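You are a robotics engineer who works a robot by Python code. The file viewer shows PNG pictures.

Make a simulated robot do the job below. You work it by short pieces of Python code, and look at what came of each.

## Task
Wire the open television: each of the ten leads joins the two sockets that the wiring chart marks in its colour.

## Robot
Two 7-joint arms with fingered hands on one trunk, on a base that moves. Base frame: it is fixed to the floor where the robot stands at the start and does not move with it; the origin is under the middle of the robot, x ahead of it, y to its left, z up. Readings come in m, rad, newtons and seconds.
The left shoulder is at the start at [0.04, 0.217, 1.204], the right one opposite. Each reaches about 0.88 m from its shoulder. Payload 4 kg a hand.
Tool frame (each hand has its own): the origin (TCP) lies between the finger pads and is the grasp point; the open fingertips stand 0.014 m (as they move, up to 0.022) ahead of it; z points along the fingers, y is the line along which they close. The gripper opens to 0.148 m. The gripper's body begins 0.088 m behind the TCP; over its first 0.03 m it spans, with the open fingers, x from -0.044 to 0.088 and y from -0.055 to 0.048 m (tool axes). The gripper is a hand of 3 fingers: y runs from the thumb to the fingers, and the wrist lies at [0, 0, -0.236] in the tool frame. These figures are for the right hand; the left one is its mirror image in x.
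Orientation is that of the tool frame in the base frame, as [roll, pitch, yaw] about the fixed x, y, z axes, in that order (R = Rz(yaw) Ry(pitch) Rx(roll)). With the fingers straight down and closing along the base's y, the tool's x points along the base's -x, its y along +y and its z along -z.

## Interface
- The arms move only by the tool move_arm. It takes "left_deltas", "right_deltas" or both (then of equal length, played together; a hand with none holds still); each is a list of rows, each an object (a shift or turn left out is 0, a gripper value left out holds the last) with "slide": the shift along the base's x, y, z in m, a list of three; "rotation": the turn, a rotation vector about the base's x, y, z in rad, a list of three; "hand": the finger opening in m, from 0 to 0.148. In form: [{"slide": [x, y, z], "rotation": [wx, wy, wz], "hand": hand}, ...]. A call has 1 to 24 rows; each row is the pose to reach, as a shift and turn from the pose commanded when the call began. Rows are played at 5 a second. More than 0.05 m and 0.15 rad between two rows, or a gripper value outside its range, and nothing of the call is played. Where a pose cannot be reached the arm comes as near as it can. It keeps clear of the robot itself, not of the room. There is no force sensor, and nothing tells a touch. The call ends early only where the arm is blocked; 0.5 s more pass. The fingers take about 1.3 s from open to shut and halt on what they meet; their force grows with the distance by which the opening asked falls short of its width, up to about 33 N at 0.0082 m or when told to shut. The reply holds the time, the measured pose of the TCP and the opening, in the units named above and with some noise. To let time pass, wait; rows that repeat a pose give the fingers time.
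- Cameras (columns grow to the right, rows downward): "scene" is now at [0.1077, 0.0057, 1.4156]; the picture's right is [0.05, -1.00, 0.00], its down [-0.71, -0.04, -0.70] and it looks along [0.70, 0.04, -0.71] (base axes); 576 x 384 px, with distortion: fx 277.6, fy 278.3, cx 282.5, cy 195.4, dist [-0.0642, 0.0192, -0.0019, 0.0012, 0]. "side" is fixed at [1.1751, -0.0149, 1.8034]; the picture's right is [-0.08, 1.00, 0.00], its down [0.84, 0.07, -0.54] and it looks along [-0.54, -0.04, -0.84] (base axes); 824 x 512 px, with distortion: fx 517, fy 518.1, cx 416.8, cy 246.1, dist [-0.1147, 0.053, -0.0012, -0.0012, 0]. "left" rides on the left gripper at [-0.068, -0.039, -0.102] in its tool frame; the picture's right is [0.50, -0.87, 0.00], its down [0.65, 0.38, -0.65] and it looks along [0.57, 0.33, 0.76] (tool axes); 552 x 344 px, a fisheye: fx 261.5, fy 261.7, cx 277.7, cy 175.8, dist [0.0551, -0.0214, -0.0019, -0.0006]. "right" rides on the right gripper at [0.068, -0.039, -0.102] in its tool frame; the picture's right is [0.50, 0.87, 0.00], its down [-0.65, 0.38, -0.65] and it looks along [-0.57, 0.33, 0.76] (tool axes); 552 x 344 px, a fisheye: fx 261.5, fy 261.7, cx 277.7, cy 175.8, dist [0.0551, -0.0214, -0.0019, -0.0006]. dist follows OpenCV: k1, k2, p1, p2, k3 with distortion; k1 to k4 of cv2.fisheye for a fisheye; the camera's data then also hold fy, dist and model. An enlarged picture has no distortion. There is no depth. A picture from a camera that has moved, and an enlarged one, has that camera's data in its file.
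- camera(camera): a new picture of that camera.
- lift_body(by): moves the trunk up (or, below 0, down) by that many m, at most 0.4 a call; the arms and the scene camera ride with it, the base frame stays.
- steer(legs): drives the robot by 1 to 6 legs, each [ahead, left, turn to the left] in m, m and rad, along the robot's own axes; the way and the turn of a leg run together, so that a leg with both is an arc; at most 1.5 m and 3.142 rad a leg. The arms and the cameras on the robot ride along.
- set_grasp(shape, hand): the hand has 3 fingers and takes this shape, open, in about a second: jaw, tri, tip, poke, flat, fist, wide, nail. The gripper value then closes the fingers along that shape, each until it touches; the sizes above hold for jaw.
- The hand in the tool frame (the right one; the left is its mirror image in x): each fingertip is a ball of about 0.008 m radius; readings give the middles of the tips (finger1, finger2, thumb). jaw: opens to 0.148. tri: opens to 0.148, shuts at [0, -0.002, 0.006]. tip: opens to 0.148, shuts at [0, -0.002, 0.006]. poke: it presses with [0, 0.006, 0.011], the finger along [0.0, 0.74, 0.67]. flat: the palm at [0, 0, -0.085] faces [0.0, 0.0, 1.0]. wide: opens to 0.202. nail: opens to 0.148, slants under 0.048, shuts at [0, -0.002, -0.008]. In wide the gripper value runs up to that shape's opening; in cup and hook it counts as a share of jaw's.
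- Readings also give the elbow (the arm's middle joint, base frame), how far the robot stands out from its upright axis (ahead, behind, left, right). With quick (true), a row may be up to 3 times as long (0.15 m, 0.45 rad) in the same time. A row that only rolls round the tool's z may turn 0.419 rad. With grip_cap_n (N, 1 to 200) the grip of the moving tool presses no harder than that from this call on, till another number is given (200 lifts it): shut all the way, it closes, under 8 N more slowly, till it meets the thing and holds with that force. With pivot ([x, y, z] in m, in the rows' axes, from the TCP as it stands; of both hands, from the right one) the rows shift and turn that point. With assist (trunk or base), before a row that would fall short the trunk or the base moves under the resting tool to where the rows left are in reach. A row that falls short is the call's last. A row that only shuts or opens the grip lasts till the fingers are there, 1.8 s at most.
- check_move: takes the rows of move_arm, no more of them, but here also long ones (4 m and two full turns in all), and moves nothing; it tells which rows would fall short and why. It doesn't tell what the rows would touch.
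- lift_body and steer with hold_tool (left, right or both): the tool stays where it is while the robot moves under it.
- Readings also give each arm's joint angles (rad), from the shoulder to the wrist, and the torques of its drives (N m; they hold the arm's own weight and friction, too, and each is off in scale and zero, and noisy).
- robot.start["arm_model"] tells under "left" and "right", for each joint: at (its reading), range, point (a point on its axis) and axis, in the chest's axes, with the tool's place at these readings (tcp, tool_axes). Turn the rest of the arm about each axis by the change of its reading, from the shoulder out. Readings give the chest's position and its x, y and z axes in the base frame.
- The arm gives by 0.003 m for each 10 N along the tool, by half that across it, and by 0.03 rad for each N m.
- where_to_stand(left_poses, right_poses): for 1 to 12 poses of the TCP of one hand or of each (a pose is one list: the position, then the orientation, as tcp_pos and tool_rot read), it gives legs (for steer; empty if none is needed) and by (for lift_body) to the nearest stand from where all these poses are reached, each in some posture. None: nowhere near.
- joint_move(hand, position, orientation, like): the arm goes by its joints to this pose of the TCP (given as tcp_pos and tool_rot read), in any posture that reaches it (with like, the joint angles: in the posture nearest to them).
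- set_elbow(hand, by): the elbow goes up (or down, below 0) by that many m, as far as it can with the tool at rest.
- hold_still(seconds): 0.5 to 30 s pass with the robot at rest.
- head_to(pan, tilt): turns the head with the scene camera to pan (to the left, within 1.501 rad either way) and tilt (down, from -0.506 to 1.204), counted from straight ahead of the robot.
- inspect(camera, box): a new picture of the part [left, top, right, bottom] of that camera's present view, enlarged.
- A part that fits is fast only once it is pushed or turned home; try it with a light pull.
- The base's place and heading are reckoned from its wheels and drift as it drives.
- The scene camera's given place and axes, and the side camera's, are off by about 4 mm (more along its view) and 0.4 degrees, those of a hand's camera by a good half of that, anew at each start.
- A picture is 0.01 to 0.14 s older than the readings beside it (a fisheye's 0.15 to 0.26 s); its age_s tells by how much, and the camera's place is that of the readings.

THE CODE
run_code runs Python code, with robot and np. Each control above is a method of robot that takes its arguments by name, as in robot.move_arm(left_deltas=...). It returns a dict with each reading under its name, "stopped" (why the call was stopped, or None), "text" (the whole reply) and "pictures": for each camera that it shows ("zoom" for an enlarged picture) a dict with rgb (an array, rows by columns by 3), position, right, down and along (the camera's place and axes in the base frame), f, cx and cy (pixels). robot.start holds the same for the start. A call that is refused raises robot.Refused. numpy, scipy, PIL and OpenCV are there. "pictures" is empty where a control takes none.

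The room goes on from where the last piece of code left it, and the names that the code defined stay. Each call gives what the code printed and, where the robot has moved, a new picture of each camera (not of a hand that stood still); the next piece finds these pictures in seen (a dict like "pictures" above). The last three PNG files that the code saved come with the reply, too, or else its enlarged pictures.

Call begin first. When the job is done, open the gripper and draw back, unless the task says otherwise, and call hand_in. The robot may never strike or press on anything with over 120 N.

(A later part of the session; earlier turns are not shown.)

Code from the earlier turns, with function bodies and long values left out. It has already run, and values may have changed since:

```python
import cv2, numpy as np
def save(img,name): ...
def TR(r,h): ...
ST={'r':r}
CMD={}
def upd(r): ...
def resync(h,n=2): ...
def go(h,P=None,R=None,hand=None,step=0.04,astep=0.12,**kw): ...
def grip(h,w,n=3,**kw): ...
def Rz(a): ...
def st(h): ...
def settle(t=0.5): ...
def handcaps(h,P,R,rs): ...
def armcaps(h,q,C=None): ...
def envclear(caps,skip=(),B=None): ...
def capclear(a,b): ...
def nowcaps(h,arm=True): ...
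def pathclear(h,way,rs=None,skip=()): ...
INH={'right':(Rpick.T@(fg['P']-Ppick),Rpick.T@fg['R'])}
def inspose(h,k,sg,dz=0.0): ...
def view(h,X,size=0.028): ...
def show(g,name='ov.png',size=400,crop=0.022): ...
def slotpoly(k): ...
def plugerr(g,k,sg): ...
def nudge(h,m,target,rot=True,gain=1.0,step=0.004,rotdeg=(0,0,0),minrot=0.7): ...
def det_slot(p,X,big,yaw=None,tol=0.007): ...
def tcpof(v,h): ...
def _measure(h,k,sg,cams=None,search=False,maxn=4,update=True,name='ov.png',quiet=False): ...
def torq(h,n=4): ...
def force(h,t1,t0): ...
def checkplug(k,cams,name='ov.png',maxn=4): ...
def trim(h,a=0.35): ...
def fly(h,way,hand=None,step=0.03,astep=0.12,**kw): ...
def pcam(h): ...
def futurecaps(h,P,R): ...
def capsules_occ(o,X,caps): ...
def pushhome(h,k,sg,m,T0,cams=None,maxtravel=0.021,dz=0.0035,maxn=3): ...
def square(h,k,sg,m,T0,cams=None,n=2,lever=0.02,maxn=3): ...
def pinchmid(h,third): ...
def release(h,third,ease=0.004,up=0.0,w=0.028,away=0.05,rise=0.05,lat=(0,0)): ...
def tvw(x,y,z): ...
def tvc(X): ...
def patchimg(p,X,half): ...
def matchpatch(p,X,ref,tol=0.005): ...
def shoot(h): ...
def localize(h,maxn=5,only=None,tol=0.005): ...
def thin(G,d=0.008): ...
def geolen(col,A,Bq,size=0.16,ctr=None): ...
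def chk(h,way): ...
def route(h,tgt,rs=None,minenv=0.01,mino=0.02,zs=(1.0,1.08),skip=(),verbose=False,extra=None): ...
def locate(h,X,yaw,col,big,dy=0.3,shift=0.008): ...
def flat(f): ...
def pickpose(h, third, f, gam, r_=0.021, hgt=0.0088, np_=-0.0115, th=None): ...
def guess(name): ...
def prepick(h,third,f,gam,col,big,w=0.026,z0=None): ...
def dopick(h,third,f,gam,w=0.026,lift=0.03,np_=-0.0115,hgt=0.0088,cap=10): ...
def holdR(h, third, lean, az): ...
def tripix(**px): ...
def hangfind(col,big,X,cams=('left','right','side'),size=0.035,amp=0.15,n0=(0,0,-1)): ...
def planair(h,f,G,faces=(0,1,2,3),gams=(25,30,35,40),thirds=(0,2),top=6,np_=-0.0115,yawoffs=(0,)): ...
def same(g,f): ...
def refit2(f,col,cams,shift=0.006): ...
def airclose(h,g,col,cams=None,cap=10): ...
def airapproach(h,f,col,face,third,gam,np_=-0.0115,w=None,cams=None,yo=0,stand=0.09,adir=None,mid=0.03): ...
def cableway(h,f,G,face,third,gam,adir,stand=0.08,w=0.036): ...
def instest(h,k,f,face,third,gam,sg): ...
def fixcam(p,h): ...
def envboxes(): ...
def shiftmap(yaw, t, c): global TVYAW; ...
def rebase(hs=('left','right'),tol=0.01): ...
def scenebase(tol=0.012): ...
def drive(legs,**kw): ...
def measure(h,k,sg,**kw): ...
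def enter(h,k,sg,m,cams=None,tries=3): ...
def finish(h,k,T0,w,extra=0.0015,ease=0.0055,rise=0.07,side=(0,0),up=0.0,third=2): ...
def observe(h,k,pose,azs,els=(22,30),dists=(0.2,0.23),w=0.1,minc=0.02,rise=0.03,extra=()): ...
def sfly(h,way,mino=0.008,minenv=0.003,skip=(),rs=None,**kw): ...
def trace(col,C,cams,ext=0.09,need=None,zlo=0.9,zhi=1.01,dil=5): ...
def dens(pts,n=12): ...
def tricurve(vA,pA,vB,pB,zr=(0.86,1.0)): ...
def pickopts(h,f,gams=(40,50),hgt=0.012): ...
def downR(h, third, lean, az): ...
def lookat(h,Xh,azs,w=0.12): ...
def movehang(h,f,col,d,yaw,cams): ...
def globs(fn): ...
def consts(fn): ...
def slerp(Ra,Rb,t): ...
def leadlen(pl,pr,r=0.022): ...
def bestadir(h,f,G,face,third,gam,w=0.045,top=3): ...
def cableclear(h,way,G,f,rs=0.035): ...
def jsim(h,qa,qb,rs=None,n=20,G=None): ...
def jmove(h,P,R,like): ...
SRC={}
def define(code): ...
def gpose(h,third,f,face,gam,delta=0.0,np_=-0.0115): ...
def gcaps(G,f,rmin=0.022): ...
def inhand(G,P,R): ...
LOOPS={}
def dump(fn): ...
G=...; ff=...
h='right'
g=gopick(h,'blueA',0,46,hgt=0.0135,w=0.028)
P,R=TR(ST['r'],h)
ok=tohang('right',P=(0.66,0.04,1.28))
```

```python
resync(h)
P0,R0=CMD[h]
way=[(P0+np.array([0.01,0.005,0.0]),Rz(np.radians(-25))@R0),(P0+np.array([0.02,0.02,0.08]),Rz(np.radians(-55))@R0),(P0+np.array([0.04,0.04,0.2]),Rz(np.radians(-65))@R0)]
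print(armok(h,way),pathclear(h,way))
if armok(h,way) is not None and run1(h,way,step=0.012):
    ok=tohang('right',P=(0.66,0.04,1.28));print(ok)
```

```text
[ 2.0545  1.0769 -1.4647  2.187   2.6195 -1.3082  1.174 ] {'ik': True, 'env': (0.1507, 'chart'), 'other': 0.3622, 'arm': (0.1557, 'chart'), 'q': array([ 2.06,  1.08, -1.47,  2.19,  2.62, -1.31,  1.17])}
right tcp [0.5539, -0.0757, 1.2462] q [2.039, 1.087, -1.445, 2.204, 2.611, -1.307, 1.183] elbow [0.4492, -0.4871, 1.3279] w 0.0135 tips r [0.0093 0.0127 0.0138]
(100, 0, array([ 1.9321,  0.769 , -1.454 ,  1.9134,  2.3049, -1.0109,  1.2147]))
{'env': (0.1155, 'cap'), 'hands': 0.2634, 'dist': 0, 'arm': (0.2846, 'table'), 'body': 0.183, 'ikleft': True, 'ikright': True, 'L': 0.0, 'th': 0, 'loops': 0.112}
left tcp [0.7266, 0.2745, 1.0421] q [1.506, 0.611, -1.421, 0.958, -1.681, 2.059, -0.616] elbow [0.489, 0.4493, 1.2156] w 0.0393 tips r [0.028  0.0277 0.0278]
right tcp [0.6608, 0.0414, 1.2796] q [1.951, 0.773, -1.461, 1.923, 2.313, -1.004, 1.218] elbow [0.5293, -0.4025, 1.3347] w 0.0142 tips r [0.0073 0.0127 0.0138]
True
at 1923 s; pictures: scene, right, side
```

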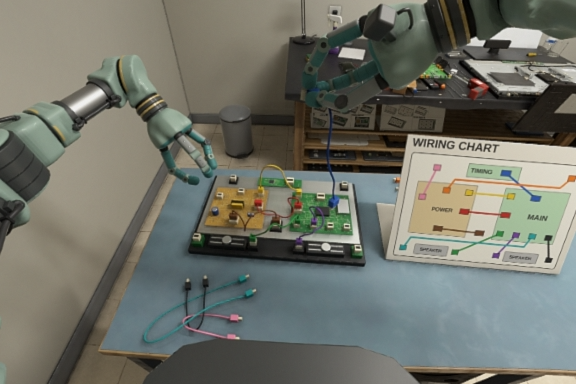

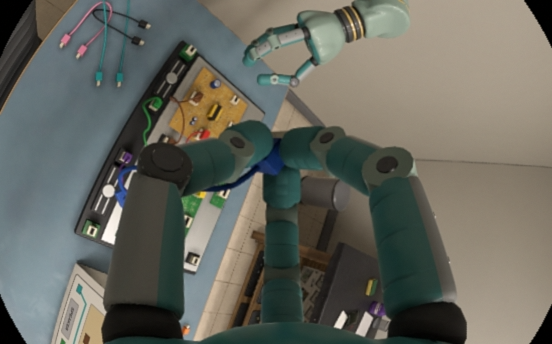

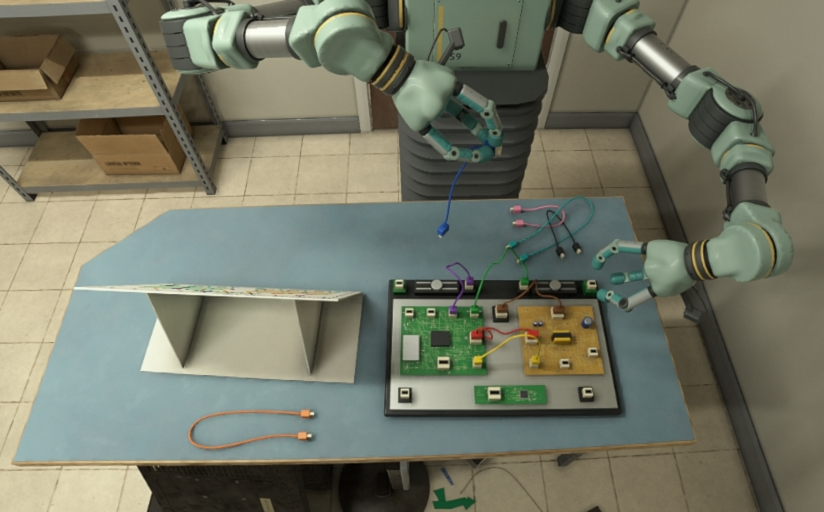

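```python
X0=np.array(tripix(side=(443,230),scene=(334,202)))
ff=findhang('blue',X0,amp=0.5);print(ff['inl'],ff['n'])
G=hangline('blue',ff,('side','scene'));show(ff,size=300)
gtable('left',ff,G,gams=(18,24,30,36),thirds=(0,))
```

```text
tri [ 0.6606 -0.0136  1.0609] [0.4 0.4]
('left', 'side', 'scene')
P [ 0.6598 -0.0132  1.0542] n [-0.0096 -0.0089 -0.9999] w [-0.8183  0.5747  0.0027] inl 293/357 rms 0.055 [-0.0137 -0.0317  0.3575 -0.0873 -0.0577 -0.0968  0.1007  0.0892 -0.2597]
293 357
lead 0.246 largest gap 0.022 [(0, 0, 16), (-7, 5, 36), (-23, 6, 50), (-18, 7, 68), (-22, 11, 88), (-30, 16, 107), (-31, 23, 128), (-24, 27, 148), (-12, 25, 166), (-8, 26, 182), (-13, 31, 198), (-2, 45, 210)]
face 0 third 0 az  145   g18 cab -44.4 oth -33.4 gap 0  g24 cab -32.6 oth -13.7 gap 0  g30 cab -19.8 oth  7.9 gap 0  g36 cab -7.5 oth 30.0 gap 0
face 1 third 0 az   55   g18 cab  0.3 oth -22.6 gap 0  g24 cab 11.4 oth -5.1 gap 0  g30 cab 12.5 oth 15.0 gap 0  g36 cab 13.0 oth 36.3 gap 0
face 2 third 0 az  -35   g18 cab 16.5 oth -18.9 gap 0  g24 cab 16.2 oth  5.9 gap 0  g30 cab 15.8 oth 30.3 gap 0  g36 cab 15.5 oth 54.2 gap 0
face 3 third 0 az -125   g18 cab -1.3 oth -43.1 gap 0  g24 cab  5.9 oth -21.4 gap 0  g30 cab 10.5 oth  2.1 gap 0  g36 cab 11.3 oth 26.5 gap 0
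at 1923 s; pictures: ov.png
```

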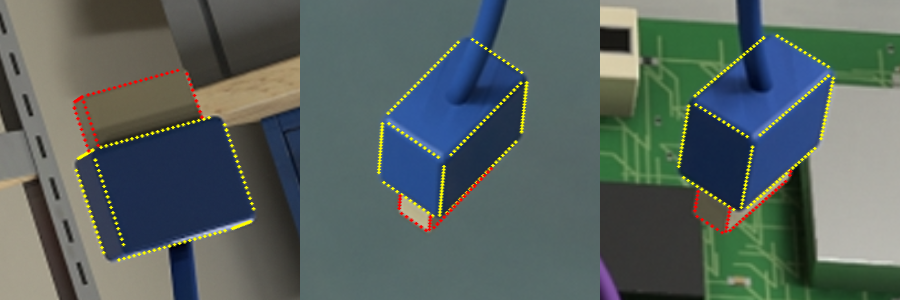

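```python
s=SRC['plan2'];s=s[s.find('def plan2'):];s=s[:s.find('return out')+10]
s=s.replace("R=Q@f['R']);G2","R=(f['R'] if f['R'][2,2]<-0.9992 else Q@f['R']));G2")
define(s+'\n')
D=plan2('left',ff,G,'blue2',-175,gams=(24,28),dls=(0,),thirds=(0,),yaws=(0,20,40,55),spots=((0.64,0.06,1.06),(0.60,0.06,1.06)),partner='blue1')
```

```text
{'other': 10, 'cable': 6, 'holder': 4}
at 1923 s; pictures: none, as the robot has not moved
```

```python
D=plan2('left',ff,G,'blue2',-175,gams=(30,33),dls=(0,10,-10),thirds=(0,),yaws=(0,25,45),spots=((0.62,0.06,1.06),),partner='blue1')
```

```text
face 1 third 0 g30 d10 yaw 25 spot (0.62, 0.06, 1.06) gap 0 az 7 cab 0.011 oth 0.035 mg 0.10 0 0 [-1.7  2.  -0.7] [-2.8  1.5  1.6]
{'other': 5, 'cable': 8, 'ik2': 13, 'arm': 4, 'ik': 3, 'holder': 1}
at 1923 s; pictures: none, as the robot has not moved
```

```python
d=D[0]
if moveholder('right',d,'blue',None,wait=3):
    f=refit3(d['f'],'blue')
    if f:
        ff=f;G=hangline('blue',ff,('side','scene'));show(ff,size=300)
        oc=nowcaps('right');GC=linecaps(G)
        for gm in (22,25,28,31):
            for dl in (0,6,12):
                P,R=gpose('left',0,ff,1,np.radians(gm),np.radians(dl));hc=handcaps('left',P,R,[0.031]*3)
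                q=armok('left',[(P+np.array([0.03,0.05,0.01]),R),(P,R)])
                print(gm,dl,'cab %.1f oth %.1f'%(capclear(hc,GC)*1000,capclear(hc,oc)*1000),None if q is None else (q.round(1),round(capclear(armcaps('left',q),oc),3)))
```

```text
holder every row is in reach 0.2291 (0.2633, 'chart') lead to other hand 0.194
('left', 'side', 'scene')
P [0.6219 0.0593 1.0602] n [-0.0005 -0.0155 -0.9999] w [-0.8234  0.5673 -0.0083] inl 245/310 rms 0.055 [ 0.1  0.1  0.2 -0.2 -0.1 -0.1  0.   0.  -0.1]
lead 0.226 largest gap 0.032 [(0, 0, 16), (-11, 3, 34), (-15, 1, 54), (-21, 0, 74), (-30, 0, 94), (-40, 3, 113), (-40, 10, 133), (-32, 14, 153), (-27, 17, 173), (-27, 25, 194), (-24, 39, 209)]
22 0 cab 14.3 oth -2.1 (array([ 1.6,  0.4, -1.4,  1.6, -1.8,  1.9, -0.6]), 0.003)
22 6 cab 12.3 oth 2.4 (array([ 1.6,  0.3, -1.4,  1.5, -1.8,  2. , -0.6]), 0.007)
22 12 cab 10.0 oth 8.1 (array([ 1.6,  0.3, -1.5,  1.4, -1.8,  2.1, -0.7]), 0.013)
25 0 cab 14.1 oth 8.0 (array([ 1.6,  0.4, -1.4,  1.6, -1.8,  1.9, -0.6]), 0.013)
25 6 cab 12.1 oth 13.8 (array([ 1.6,  0.3, -1.4,  1.5, -1.8,  2. , -0.7]), 0.019)
25 12 cab 9.8 oth 18.6 (array([ 1.6,  0.3, -1.5,  1.4, -1.8,  2.1, -0.7]), 0.023)
28 0 cab 13.9 oth 18.5 (array([ 1.5,  0.4, -1.3,  1.6, -1.8,  1.9, -0.6]), 0.023)
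28 6 cab 11.9 oth 24.3 (array([ 1.6,  0.3, -1.4,  1.5, -1.7,  2. , -0.7]), 0.029)
28 12 cab 9.5 oth 29.4 (array([ 1.6,  0.3, -1.4,  1.4, -1.7,  2.1, -0.7]), 0.034)
31 0 cab 13.7 oth 29.2 (array([ 1.5,  0.4, -1.3,  1.6, -1.7,  1.9, -0.6]), 0.034)
31 6 cab 11.6 oth 34.6 (array([ 1.5,  0.4, -1.4,  1.5, -1.7,  2. , -0.7]), 0.039)
31 12 cab 9.3 oth 40.3 (array([ 1.6,  0.3, -1.4,  1.4, -1.7,  2.1, -0.8]), 0.044)
at 1930 s; pictures: scene, right, side, ov.png
```

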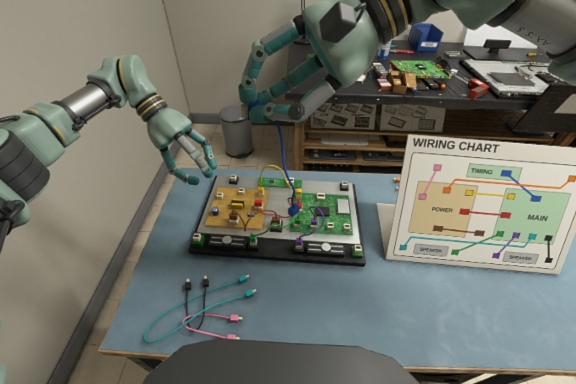

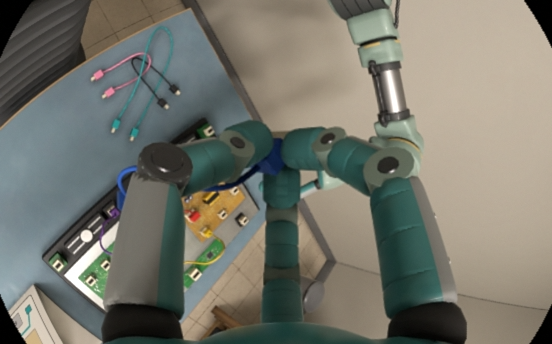

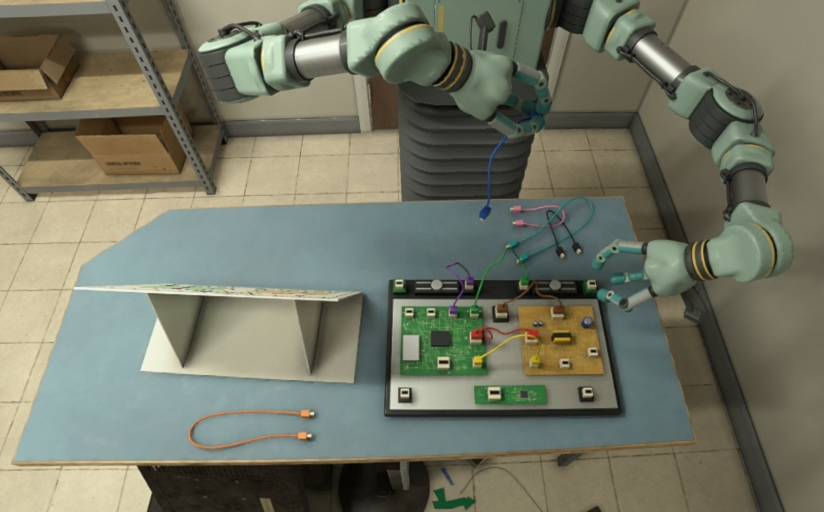

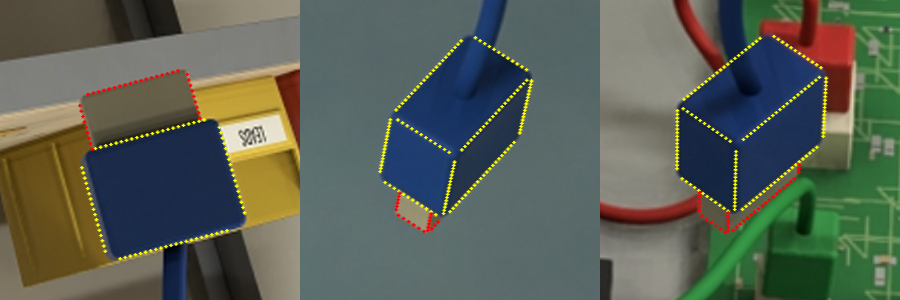

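```python
d=mkd('left',ff,G,1,0,28,3)
g=airgrab('left',d,'blue',moved=True)
if 'left' in INH:
    grip('left',0.0,n=1,grip_cap_n=7);insinfo('left','blue2')
```

```text
('left', 'side', 'scene')
P [0.6218 0.0593 1.0602] n [-0.0007 -0.0168 -0.9999] w [-0.8232  0.5677 -0.0089] inl 242/310 rms 0.056 [ 0.1  0.1  0.2 -0.2 -0.1 -0.1  0.   0.  -0.1]
1 lead 0.044 loops 0.074 True (0.1093, 'plug_brown1') 0.0762 (0.2859, 'table') True
left tcp [0.6638, 0.1196, 1.0711] q [1.588, 0.429, -1.435, 1.389, -1.731, 1.972, -0.864] elbow [0.5268, 0.3933, 1.2405] w 0.0463 tips r [0.0307 0.031  0.0316]
('left', 'side', 'scene')
P [0.6188 0.0599 1.0596] n [-0.0059  0.0026 -1.    ] w [-0.8561  0.5168  0.0064] inl 246/308 rms 0.057 [ 0.3 -0.6  0.2 -0.2  0.2 -0.  -0.1  0.4 -0.2]
P [0.6175 0.0593 1.0603] n [ 0.0122  0.0059 -0.9999] w [-0.8747  0.4846 -0.0079] inl 147/172 rms 0.048 [ 0.7 -0.2 -0.5 -0.7  0.2  0.5]
P [0.6152 0.0589 1.0606] n [ 0.0138  0.0113 -0.9998] w [-0.8832  0.4689 -0.0069] inl 112/125 rms 0.054 [-0.2 -0.   0.1  0.2  0.  -0.1]
err tool mm [ 0.5  0.2 -0.3] rot 1.1
0.0184
P [0.6158 0.0566 1.0613] n [ 0.3006 -0.2494 -0.9206] w [-0.9377  0.0993 -0.3331] inl 41/50 rms 0.057 [-0.0785 -0.0213 -0.0062  0.      0.      0.    ]
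z in plug [0.23 0.5  0.83] tips [[-12.0, -6.6, -7.0], [-6.7, 7.7, -15.5], [4.6, -18.1, -3.1]]
left tcp [0.6221, 0.0682, 1.0719] q [1.541, 0.408, -1.349, 1.634, -1.766, 1.857, -0.459] elbow [0.528, 0.3914, 1.2288] w 0.019 tips r [0.0028 0.0163 0.0186]
left blue2 sg 1 third az -4 gap az 175 (0.0045, 'timing') {'green': 0.136, 'purple': 0.133, 'brown': 0.153, 'red': 0.081, 'yellow': 0.034} None
left blue2 sg -1 third az 175 gap az -4 (0.0045, 'timing') {'green': 0.107, 'purple': 0.132, 'brown': 0.093, 'red': 0.044, 'yellow': -0.021} (array([ 1.44,  0.14, -1.85,  0.65, -1.21,  1.01,  0.77]), 0.54)
at 1946 s; pictures: scene, left, side, ov.png
```

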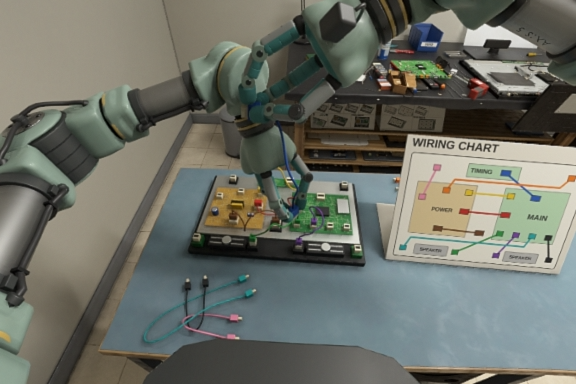

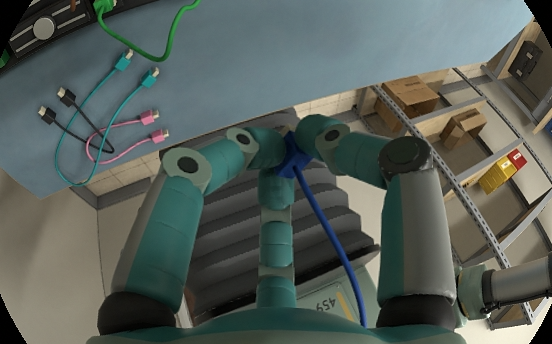

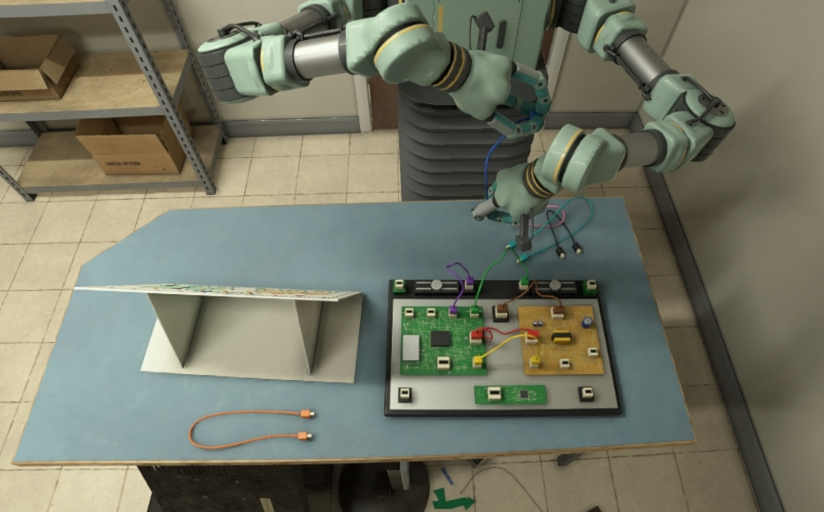

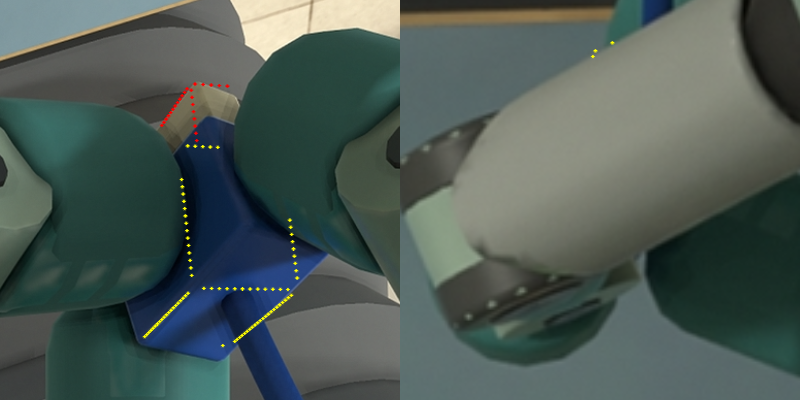

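```python
s=SRC['heldfit'];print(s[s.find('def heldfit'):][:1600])
fg=dict(P=np.array([0.6152,0.0589,1.0606]),R=ff['R'],D=ff['D'])
print(seeing(fg['P'],('left','right','side','scene')))
g=heldfit('left',fg,'blue',('left','scene'))
```

```text
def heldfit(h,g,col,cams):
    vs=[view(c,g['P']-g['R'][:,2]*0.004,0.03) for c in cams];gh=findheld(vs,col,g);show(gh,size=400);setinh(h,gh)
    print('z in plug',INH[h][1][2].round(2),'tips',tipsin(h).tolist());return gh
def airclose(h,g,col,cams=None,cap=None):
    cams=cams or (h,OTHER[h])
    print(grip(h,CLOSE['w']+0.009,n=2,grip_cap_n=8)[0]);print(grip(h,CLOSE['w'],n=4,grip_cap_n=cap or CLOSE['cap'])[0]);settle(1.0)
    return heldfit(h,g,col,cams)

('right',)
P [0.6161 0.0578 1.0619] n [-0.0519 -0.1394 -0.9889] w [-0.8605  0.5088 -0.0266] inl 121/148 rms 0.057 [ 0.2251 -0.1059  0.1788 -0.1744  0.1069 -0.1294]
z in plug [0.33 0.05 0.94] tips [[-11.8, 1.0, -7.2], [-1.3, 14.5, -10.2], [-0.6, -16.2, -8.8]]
at 1946 s; pictures: ov.png
```

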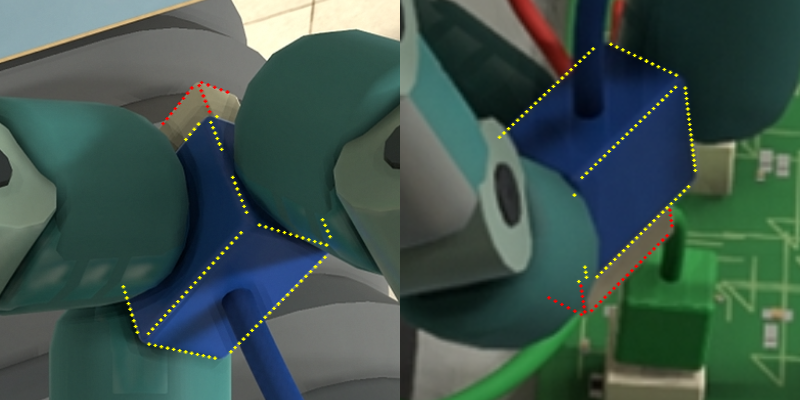

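```python
insinfo('left','blue2')
Ws=planswap2('left',xy=(0.66,0.10),zt=1.28,twmax=9)
```

```text
left blue2 sg 1 third az 8 gap az -171 (0.0072, 'timing') {'green': 0.148, 'purple': 0.151, 'brown': 0.149, 'red': 0.092, 'yellow': 0.046} None
left blue2 sg -1 third az -171 gap az 8 (0.0072, 'timing') {'green': 0.092, 'purple': 0.096, 'brown': 0.076, 'red': 0.028, 'yellow': -0.011} (array([ 1.47, -0.02, -1.79,  0.71, -2.02,  1.25,  1.52]), 0.39)
az 116 rho 11 L 0.215 th 114 hands 0.021 twist 18 env 0.064 [ 1.6  0.7 -1.   1.9 -1.7  1.3 -2.6] [ 0.6  0.7 -0.7  2.2  1.5 -0.9 -1.9]
az 128 rho -9 L 0.217 th 107 hands 0.019 twist 36 env 0.080 [ 1.7  0.7 -1.1  2.1 -1.9  1.3 -1.9] [ 0.7  0.8 -0.8  2.3  1.3 -0.8 -1.6]
az 100 rho -20 L 0.218 th 117 hands 0.020 twist 46 env 0.028 [ 1.5  0.7 -0.9  1.7 -1.5  1.5 -2.5] [ 0.6  0.4 -0.3  1.8  2.2 -1.6 -2.4]
{'hands': 35, 'ikb': 173, 'ika': 112, 'env': 1}
at 1946 s; pictures: none, as the robot has not moved
```

```python
ok=run2(Ws);print(ok)
if ok:
    print(letgo('right'))
    ff=findhang('blue',amp=0.9);print(ff['inl'],ff['n'])
    G=hangline('blue',ff,('side','scene'));show(ff,size=300)
    gtable('right',ff,G,gams=(16,22,28,34),thirds=(0,))
```

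```text
{'env': (0.1012, 'chart'), 'hands': 0.0157, 'dist': 0.188, 'arm': (0.0849, 'table'), 'body': 0.174, 'ikleft': True, 'ikright': True, 'L': 0.283, 'th': 115, 'loops': 0.08}
left tcp [0.6598, 0.1013, 1.2793] q [1.66, 0.716, -1.018, 1.944, -1.742, 1.358, -2.559] elbow [0.4637, 0.4824, 1.2674] w 0.0187 tips r [0.0038 0.0166 0.0193]
right tcp [0.6424, 0.0417, 1.085] q [0.672, 0.723, -0.677, 2.26, 1.449, -0.892, -1.908] elbow [0.4655, -0.4035, 1.0186] w 0.0135 tips r [0.0084 0.0117 0.0138]
True
{'env': (0.1044, 'chart'), 'hands': 0.1384, 'dist': 0.183, 'arm': (0.0694, 'table'), 'body': 0.162, 'ikleft': True, 'ikright': True, 'L': 0.266, 'th': 68, 'loops': 0.074}
left tcp [0.6598, 0.1016, 1.2794] q [1.66, 0.716, -1.018, 1.944, -1.742, 1.358, -2.559] elbow [0.4621, 0.485, 1.2689] w 0.019 tips r [0.0038 0.0162 0.0193]
right tcp [0.6464, 0.0853, 1.0821] q [0.71, 0.592, -0.737, 2.222, 1.326, -0.949, -1.813] elbow [0.4857, -0.3583, 1.002] w 0.0135 tips r [0.0084 0.0117 0.0138]
loops 0.06
right tcp [0.6168, -0.0096, 1.1001] q [1.03, 0.881, -0.817, 2.356, 1.737, -1.269, -1.562] elbow [0.4966, -0.4403, 1.1142] w 0.0701 tips r [0.0435 0.0427 0.0429]
True
blob [0.646 0.123 1.094]
('left', 'right', 'side', 'scene')
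P [0.6482 0.1315 1.0898] n [ 0.3183  0.8471 -0.4256] w [-0.275   0.5122  0.8137] inl 302/392 rms 0.048 [ 0.2805  0.0288  0.3851 -0.8216 -0.0871 -0.8095 -0.1516 -0.0022 -0.0884  0.6927  0.0604  0.5127]
302 392
lead 0.223 largest gap 0.028 [(-5, -14, 7), (1, -24, 21), (12, -15, 37), (15, -6, 55), (26, -1, 72), (28, 0, 94), (21, 0, 114), (14, -2, 134), (10, -3, 155), (8, -4, 177), (8, -21, 182)]
face 0 third 0 az   93   g16 cab 11.4 oth 51.5 gap 2  g22 cab 10.5 oth 39.7 gap 2  g28 cab  9.6 oth 27.3 gap 2  g34 cab  8.7 oth 15.9 gap 2
face 1 third 0 az   20   g16 cab 18.3 oth 21.2 gap 1  g22 cab 18.0 oth 23.5 gap 1  g28 cab 17.8 oth 22.2 gap 1  g34 cab 17.5 oth 24.1 gap 1
face 2 third 0 az    6   g16 cab -0.2 oth 107.7 gap 0  g22 cab  0.2 oth 112.7 gap 0  g28 cab  0.9 oth 117.8 gap 0  g34 cab  1.0 oth 123.2 gap 0
face 3 third 0 az  134   g16 cab 14.7 oth 84.5 gap 0  g22 cab 15.0 oth 86.8 gap 0  g28 cab 15.4 oth 89.5 gap 0  g34 cab 15.5 oth 92.6 gap 0
at 1968 s; pictures: scene, right, left, side, ov.png
```

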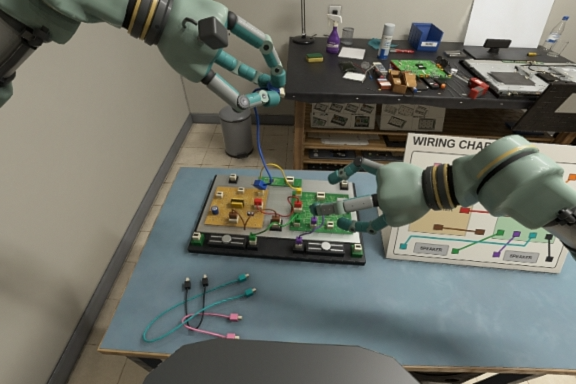

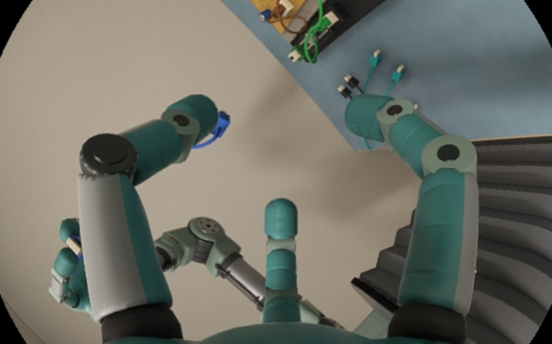

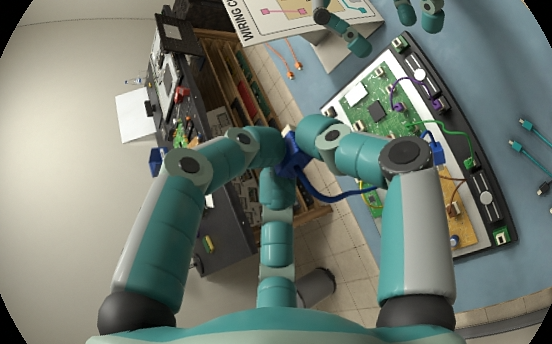

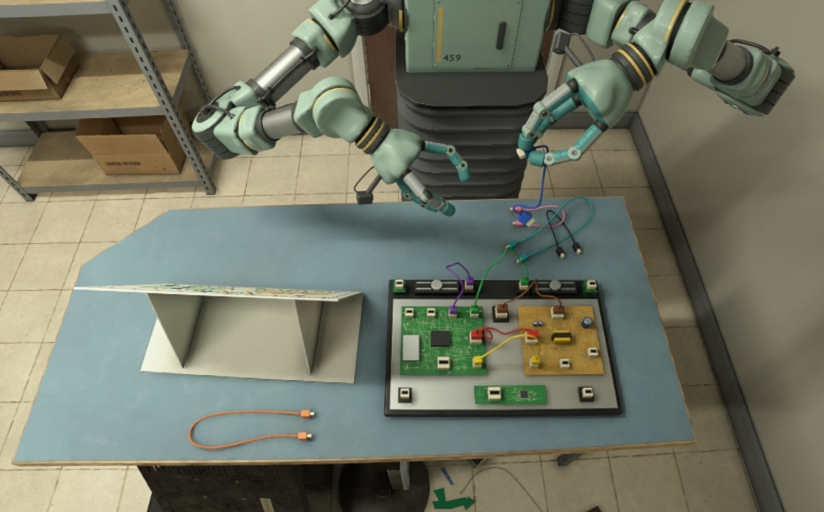

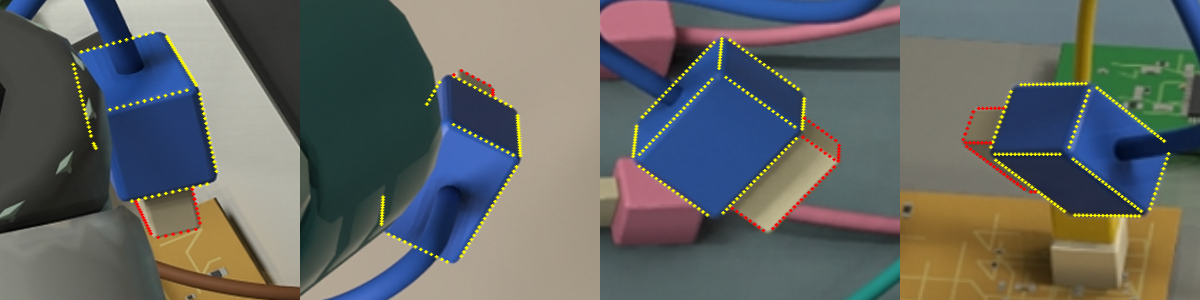

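```python
D=plan2('right',ff,G,'blue1',-175,gams=(10,15,20),dls=(0,),thirds=(0,1,2),yaws=(0,),spots=(None,),partner='blue2',rs=0.031)
```

```text
face 1 third 1 g15 d0 yaw 0 spot None gap 2 az -114 cab 0.011 oth 0.074 mg 0.31 0 0 [ 1.7 -1.1  0.4] [ 1.5 -2.  -2.7]
face 1 third 1 g10 d0 yaw 0 spot None gap 2 az -115 cab 0.012 oth 0.077 mg 0.27 0 0 [ 1.6 -1.1  0.5] [ 1.6 -2.  -2.7]
face 1 third 1 g20 d0 yaw 0 spot None gap 2 az -114 cab 0.010 oth 0.071 mg 0.35 0 0 [ 1.9 -1.1  0.3] [ 1.4 -2.  -2.7]
face 1 third 2 g10 d0 yaw 0 spot None gap 0 az -115 cab 0.012 oth 0.077 mg 0.45 0 2 [ 1.6 -1.2 -1.5] [ 1.8 -1.7  1.4]
face 1 third 2 g15 d0 yaw 0 spot None gap 0 az -114 cab 0.011 oth 0.074 mg 0.53 0 2 [ 1.8 -1.2 -1.6] [ 1.7 -1.6  1.5]
face 1 third 2 g20 d0 yaw 0 spot None gap 0 az -114 cab 0.010 oth 0.071 mg 0.61 0 2 [ 1.9 -1.3 -1.7] [ 1.6 -1.5  1.6]
face 1 third 0 g10 d0 yaw 0 spot None gap 1 az -115 cab 0.012 oth 0.021 mg 0.36 2 0 [ 1.6 -1.1  2.6] [ 1.6 -2.  -0.6]
face 1 third 0 g15 d0 yaw 0 spot None gap 1 az -114 cab 0.011 oth 0.021 mg 0.51 2 0 [ 1.7 -1.   2.5] [ 1.5 -2.  -0.6]
{'ik': 18, 'ik2': 9}
at 1968 s; pictures: none, as the robot has not moved
```

```python
D=plan2('right',ff,G,'blue1',-175,gams=(12,18),dls=(0,),thirds=(0,2),yaws=(0,),spots=((0.72,0.13,1.09),(0.76,0.11,1.09),(0.76,0.16,1.11)),partner='blue2',rs=0.031)
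```

```text
face 3 third 0 g18 d0 yaw 0 spot (0.76, 0.11, 1.09) gap 0 az 4 cab 0.015 oth 0.084 mg 0.45 0 0 [ 1.  -1.2 -0.5] [ 1.5 -1.9 -0.6]
face 3 third 0 g12 d0 yaw 0 spot (0.76, 0.11, 1.09) gap 0 az 4 cab 0.014 oth 0.082 mg 0.51 0 0 [ 1.1 -1.2 -0.5] [ 1.6 -1.9 -0.6]
face 3 third 0 g12 d0 yaw 0 spot (0.72, 0.13, 1.09) gap 0 az 4 cab 0.014 oth 0.082 mg 0.38 0 0 [ 1.  -1.3 -0.4] [ 1.6 -1.9 -0.6]
face 3 third 0 g18 d0 yaw 0 spot (0.72, 0.13, 1.09) gap 0 az 4 cab 0.015 oth 0.084 mg 0.33 0 0 [ 0.9 -1.3 -0.3] [ 1.5 -1.9 -0.6]
face 3 third 2 g12 d0 yaw 0 spot (0.76, 0.11, 1.09) gap 2 az 4 cab 0.014 oth 0.082 mg 0.51 2 0 [ 1.2 -1.3  1.5] [ 1.6 -2.   1.5]
face 3 third 2 g12 d0 yaw 0 spot (0.72, 0.13, 1.09) gap 2 az 4 cab 0.014 oth 0.082 mg 0.38 2 0 [ 1.1 -1.4  1.6] [ 1.5 -2.   1.5]
face 1 third 2 g12 d0 yaw 0 spot (0.76, 0.11, 1.09) gap 0 az -115 cab 0.012 oth 0.076 mg 0.64 0 2 [ 1.9 -1.3 -2. ] [ 1.9 -1.5  1.4]
face 1 third 2 g12 d0 yaw 0 spot (0.72, 0.13, 1.09) gap 0 az -115 cab 0.012 oth 0.076 mg 0.64 0 2 [ 1.8 -1.2 -1.9] [ 1.8 -1.6  1.4]
{'ik': 8, 'ik2': 8, 'arm': 2, 'holder': 1}
at 1968 s; pictures: none, as the robot has not moved
```

```python
d=[x for x in D if x['face']==3 and x['third']==0 and x['gam']==12 and x['spot'][0]==0.76][0]
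if moveholder('left',d,'blue',None,wait=3):
    f=refit3(d['f'],'blue')
    if f:
        ff=f;G=hangline('blue',ff,('side','scene'))
        D=plan2('right',ff,G,'blue1',-175,gams=(12,16),dls=(0,),thirds=(0,),yaws=(0,),partner='blue2',rs=0.031);show(ff,size=300)
        D=[x for x in D if abs(x['gaz'])<30]
        if D:
            print(envclear(armcaps('right',D[0]['q'])),elbowz('right',D[0]['q']))
```

```text
holder every row is in reach 0.1558 (0.2701, 'chart') lead to other hand 0.126
('left', 'right', 'side', 'scene')
P [0.7572 0.1128 1.0909] n [ 0.3279  0.8461 -0.4202] w [-0.2315  0.5032  0.8326] inl 330/413 rms 0.051 [-0.2  0.7  0.3 -0.5  0.1 -1.1  0.  -0.3 -0.1  0.7 -0.5  0.8]
lead 0.228 largest gap 0.022 [(-5, -14, 7), (1, -24, 22), (7, -15, 40), (18, -6, 56), (20, -2, 74), (21, -3, 95), (18, -5, 115), (21, -6, 137), (11, -5, 153), (7, -8, 170), (13, -19, 183)]
face 3 third 0 g16 d0 yaw 0 spot None gap 0 az 4 cab 0.009 oth 0.082 mg 0.45 0 0 [ 1.  -1.2 -0.4] [ 1.5 -1.9 -0.6]
face 3 third 0 g12 d0 yaw 0 spot None gap 0 az 4 cab 0.009 oth 0.081 mg 0.49 0 0 [ 1.1 -1.2 -0.4] [ 1.6 -1.9 -0.6]
face 1 third 0 g12 d0 yaw 0 spot None gap 1 az -115 cab 0.012 oth 0.022 mg 0.64 2 2 [ 2.  -0.9  2.1] [ 1.7 -1.7 -0.6]
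face 1 third 0 g16 d0 yaw 0 spot None gap 1 az -114 cab 0.011 oth 0.022 mg 0.64 2 2 [ 2.2 -0.9  2. ] [ 1.7 -1.6 -0.6]
{'ik': 2, 'ik2': 2}
(0.0699, 'table') [ 0.5196 -0.2849  0.9998]
at 1976 s; pictures: scene, left, side, ov.png
```

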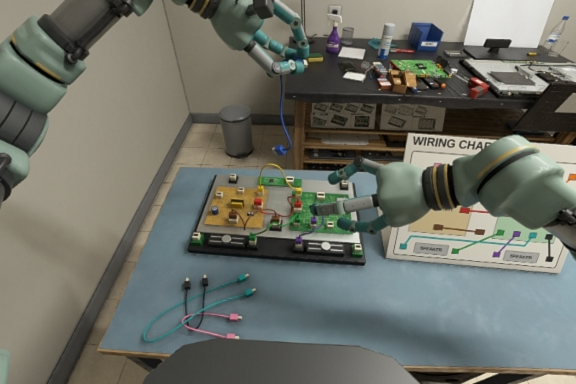

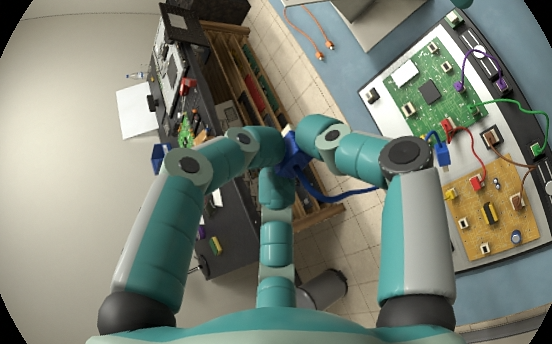

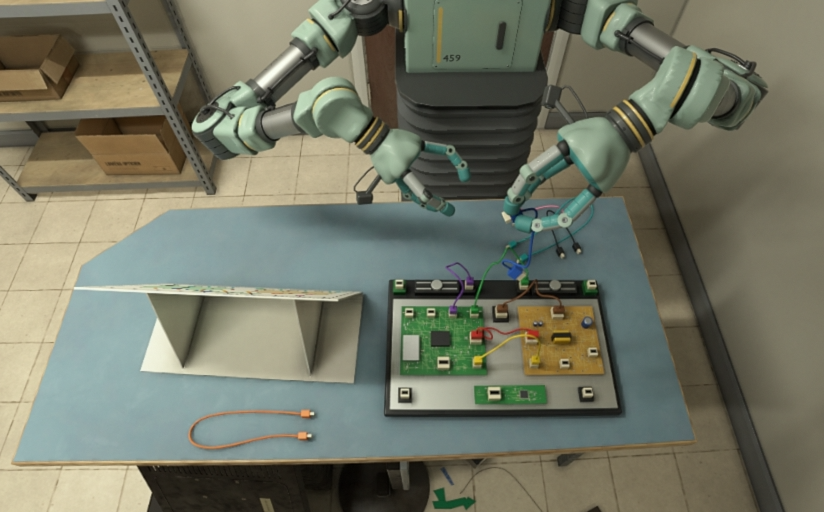

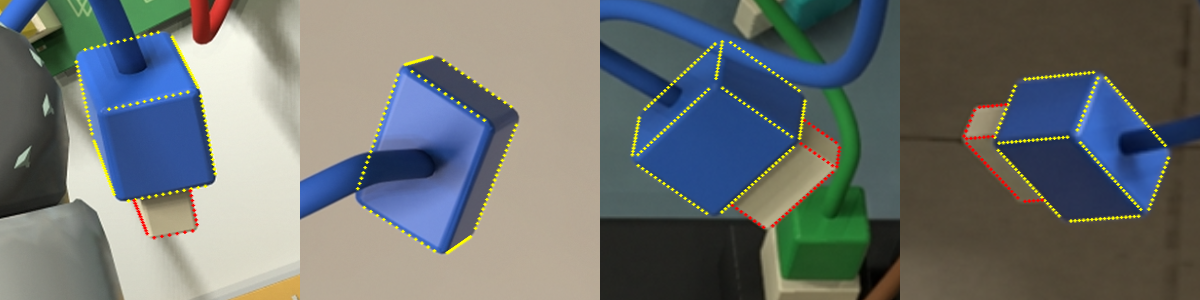

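```python
upd(robot.set_elbow(hand='right',by=0.08));st('right')
D=plan2('right',ff,G,'blue1',-175,gams=(14,),dls=(0,),thirds=(0,),yaws=(0,),partner='blue2',rs=0.031);D=[x for x in D if abs(x['gaz'])<30]
if D:
    g=airgrab('right',D[0],'blue',moved=True)
    if 'right' in INH: grip('right',0.0,n=1,grip_cap_n=7);insinfo('right','blue1')
```

```text
right tcp [0.6172, -0.0098, 1.0998] q [1.401, 1.0, -1.285, 2.356, 1.642, -0.923, -1.599] elbow [0.4939, -0.465, 1.191] w 0.0701 tips r [0.0435 0.0427 0.0429]
face 3 third 0 g14 d0 yaw 0 spot None gap 0 az 4 cab 0.009 oth 0.082 mg 0.46 0 0 [ 0.9 -1.  -0.2] [ 1.7 -1.6 -0.6]
face 1 third 0 g14 d0 yaw 0 spot None gap 1 az -114 cab 0.011 oth 0.022 mg 0.38 2 2 [ 2.5 -0.6  1.7] [ 1.8 -1.4 -0.6]
{'ik': 1, 'ik2': 1}
('left', 'right', 'side', 'scene')
P [0.757  0.1126 1.0907] n [ 0.3286  0.8461 -0.4197] w [-0.2318  0.503   0.8326] inl 329/419 rms 0.052 [-0.8  0.5  0.3 -0.4  0.1 -1.3  0.2 -0.1 -0.1  1.  -0.4  1.1]
1 lead 0.045 loops 0.069 True (0.1169, 'plug_purple2') 0.1149 (0.1076, 'table') True
right tcp [0.683, 0.0996, 1.0781] q [0.93, 0.552, -1.012, 2.276, 0.84, -1.176, -0.023] elbow [0.529, -0.3374, 1.0386] w 0.0472 tips r [0.0311 0.0316 0.0319]
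('left', 'right', 'side')
P [0.7575 0.1124 1.092 ] n [ 0.3314  0.8455 -0.4186] w [-0.2341  0.5035  0.8317] inl 217/267 rms 0.040 [ 0.1  0.1  0.1 -0.5  0.   0.1  0.4 -0.2 -0.2]
P [0.7573 0.1124 1.092 ] n [ 0.3257  0.8445 -0.425 ] w [-0.2338  0.5075  0.8293] inl 172/223 rms 0.050 [-0.5  0.2  0.3  0.5 -0.2 -0.3]
P [0.7579 0.1128 1.092 ] n [ 0.3272  0.8444 -0.4241] w [-0.2297  0.5065  0.8311] inl 187/231 rms 0.046 [-0.1  0.5  0.1  0.1 -0.5 -0.1]
err tool mm [ 0.7 -0.1 -1. ] rot 0.4
0.015
P [0.7575 0.112  1.0935] n [ 0.2963  0.8374 -0.4593] w [-0.2189  0.5277  0.8208] inl 120/170 rms 0.051 [-0.1515  0.1358  0.1043  0.1409 -0.1663 -0.0408]
z in plug [-0.28  0.03  0.96] tips [[11.1, -2.6, -8.6], [2.8, 12.1, -9.6], [-0.2, -16.6, -9.7]]
right tcp [0.7449, 0.1025, 1.0941] q [1.04, 0.545, -1.021, 2.065, 0.941, -1.021, -0.183] elbow [0.5476, -0.3314, 1.0693] w 0.016 tips r [0.0021 0.0153 0.0174]
right blue1 sg 1 third az -175 gap az 4 (0.008, 'main') {'green': 0.072, 'purple': 0.043, 'brown': 0.12, 'red': 0.053, 'yellow': 0.025} (array([ 1.32,  0.29, -1.39,  1.24,  1.6 , -1.69, -0.61]), 0.69)
right blue1 sg -1 third az 4 gap az -175 (0.008, 'main') {'green': 0.094, 'purple': 0.089, 'brown': 0.12, 'red': 0.043, 'yellow': 0.019} None
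at 1992 s; pictures: scene, right, side, ov.png
```

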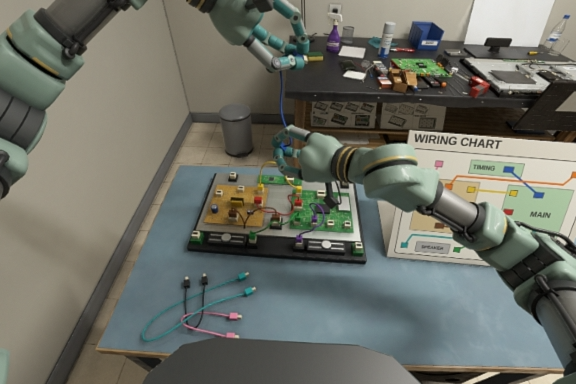

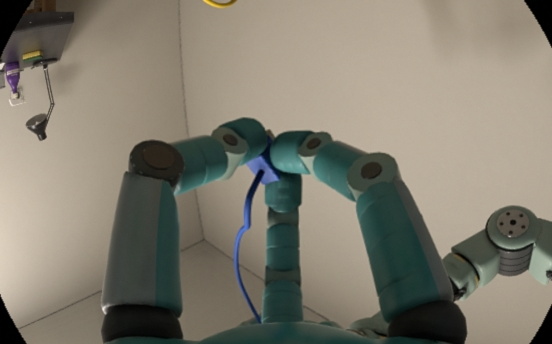

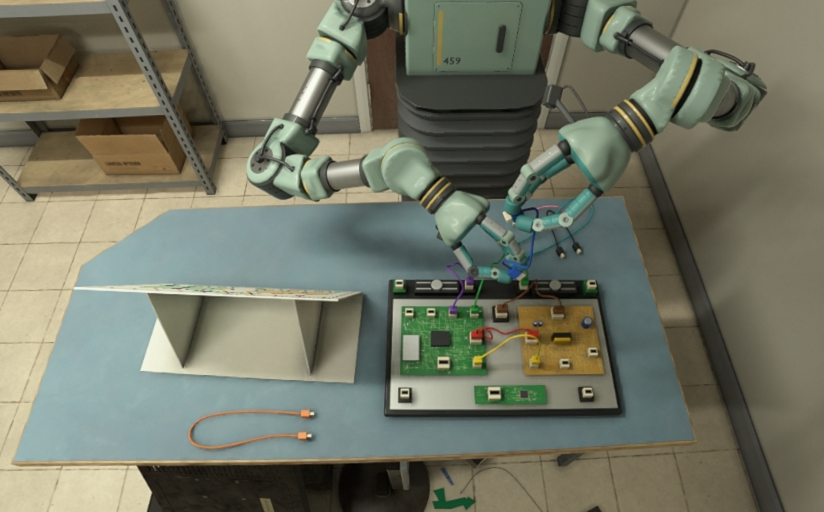

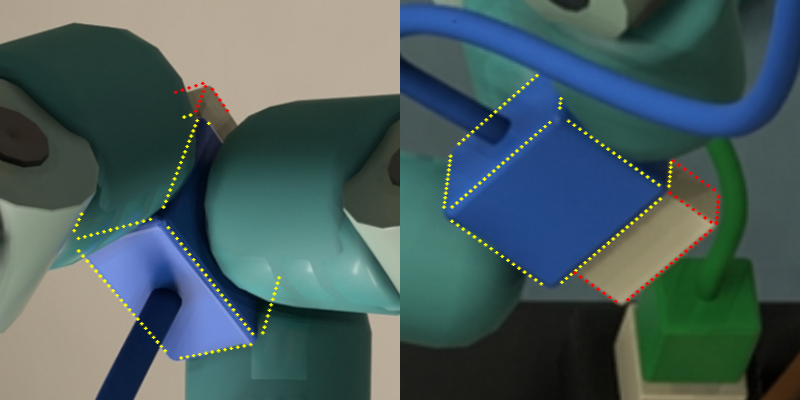

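```python
Pi,Ri=inspose('left','blue2',-1,0.008)
ql=np.array([1.47,-0.02,-1.79,0.71,-2.02,1.25,1.52])
Rr=inspose('right','blue1',1,0)[1]
H=planhold('right','blue2',(Pi,Ri),N=20000,Lmax=0.215,azr=(215,310),pref=Rr,qo=ql,wrot=0.25,thmax=2.1,top=6)
```

```text
no holder of 103 {'other': 26, 'ik': 77}
at 1992 s; pictures: none, as the robot has not moved
```

```python
s=SRC['planhold'];s=s[s.find('def planhold'):];s=s[:s.find('    return out')+14]
s=s.replace("def planhold(h,k,poseo,","def planhold2(h,k,poseo,qs,lar=(150,280),lnr=(0.2,1.2),")
s=s.replace("la=az+rng.normal()*0.6;ln=rng.uniform(0.3,1.2)","la=np.radians(rng.uniform(*lar));ln=rng.uniform(*lnr)")
a=s.find("        q=None\n");b=s.find("        if q is None: no('ik')")
s=s[:a]+"        q=None\n        for dq in (0,2,-2):\n            if q is None and abs(qs[6]+dq)<3:\n                q,ok=ik(h,P,R,qs+np.r_[np.zeros(6),dq])\n                if not ok or np.sign(q[5])!=np.sign(qs[5]) or abs(q[5])<0.4: q=None\n"+s[b:]
s=s.replace("        C=P+R@CT[h][0];","        if np.linalg.norm(P-0.236*R[:,2]-SH[h])>0.635: continue\n        C=P+R@CT[h][0];")
define(s+'\n')
SH={'left':np.array([0.20,0.233,1.24]),'right':np.array([0.246,-0.197,1.24])}
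qr=np.array([1.32,0.29,-1.39,1.24,1.6,-1.69,-0.61])
H=planhold2('right','blue2',(Pi,Ri),qr,N=60000,Lmax=0.22,azr=(200,310),pref=Rr,qo=ql,wrot=0.25,thmax=2.15,top=6,elmax=48)
```

```text
no holder of 1 {'other': 1}
at 1992 s; pictures: none, as the robot has not moved
```

```python
dump(_measure)
H=planhold2('right','blue2',(Pi,Ri),qr,N=40000,Lmax=0.235,azr=(200,310),pref=Rr,qo=ql,wrot=0.25,thmax=2.4,top=6,elmax=52,dr=(0.08,0.15),zr=(0.94,1.02),lar=(140,270),lnr=(0.15,1.1))
```

```text
_measure : k None -1 =>col; DIM BIG k [] [] =>D, cams; ? h OTHER h [] =>cams, cams; c =>c, c; OTHER ? c localize c, maxn () =>L; =>c; truepose h, L h [] () =>P, R; P, R INH h [] 0 [] @ + R INH h [] 1 [] @ =>vs; cams =>c; view c X Rp None None 2 [] c, h bool(==) ? 0.008 0.0 * - 0.026 () =>v; vs append c, L ? applyloc v L, c [] () v () P =>P1; tcpof vs 0 [] h () =>P, R; P, R INH h [] 0 [] @ + R INH h [] 1 [] @ dict X Rp D ('P', 'R', 'D') () =>f; search ? findheld vs, col f 0.15 0.004 0.0002 ('amp', 'shift', 'voff') () =>g; fitplug vs X Rp D (1.5, 1, 0.7, 0.5, 0.4) 0.0002 Rp X <code object <lambda> at 0x7fbf20171e30, file "<string>", line 13> ('rngs', 'voff', 'prior') () =>g; vs g 'views' plugerr g k, sg () =>e; =>a; e g 'e' a g 'a' quiet ? print 'tip' np round e 2 () 'rot' np round a 1 () 'inl %d/%d' g 'inl' [] g 'n' [] % 'offs' np round np abs g 'offs' [] () max () 1000 * 2 () 'in hand' np round Rz TVYAW () T g 'P' [] X - @ 1000 * 2 () np round np degrees Rz TVYAW () T logR g 'R' [] Rp T @ () @ () 1 () 'creep' np round np linalg norm P P1 - () 1000 * 1 () L values () l =>l; len l 'ks' [] () =>l; () update ? R T g 'P' [] P - @ R T g 'R' [] @ INH h name ? save np hstack zip vs g 'offs' [] () v o =>v; =>o; overlay v g 'P' [] o + g 'R' [] D slotpoly k () (0, 255, 0) 450 ('extra', 'size') () =>o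; =>v; () name () L g 'L' g RET =>c; =>l; =>o; =>v;

no holder of 0 {}
at 1992 s; pictures: none, as the robot has not moved
```

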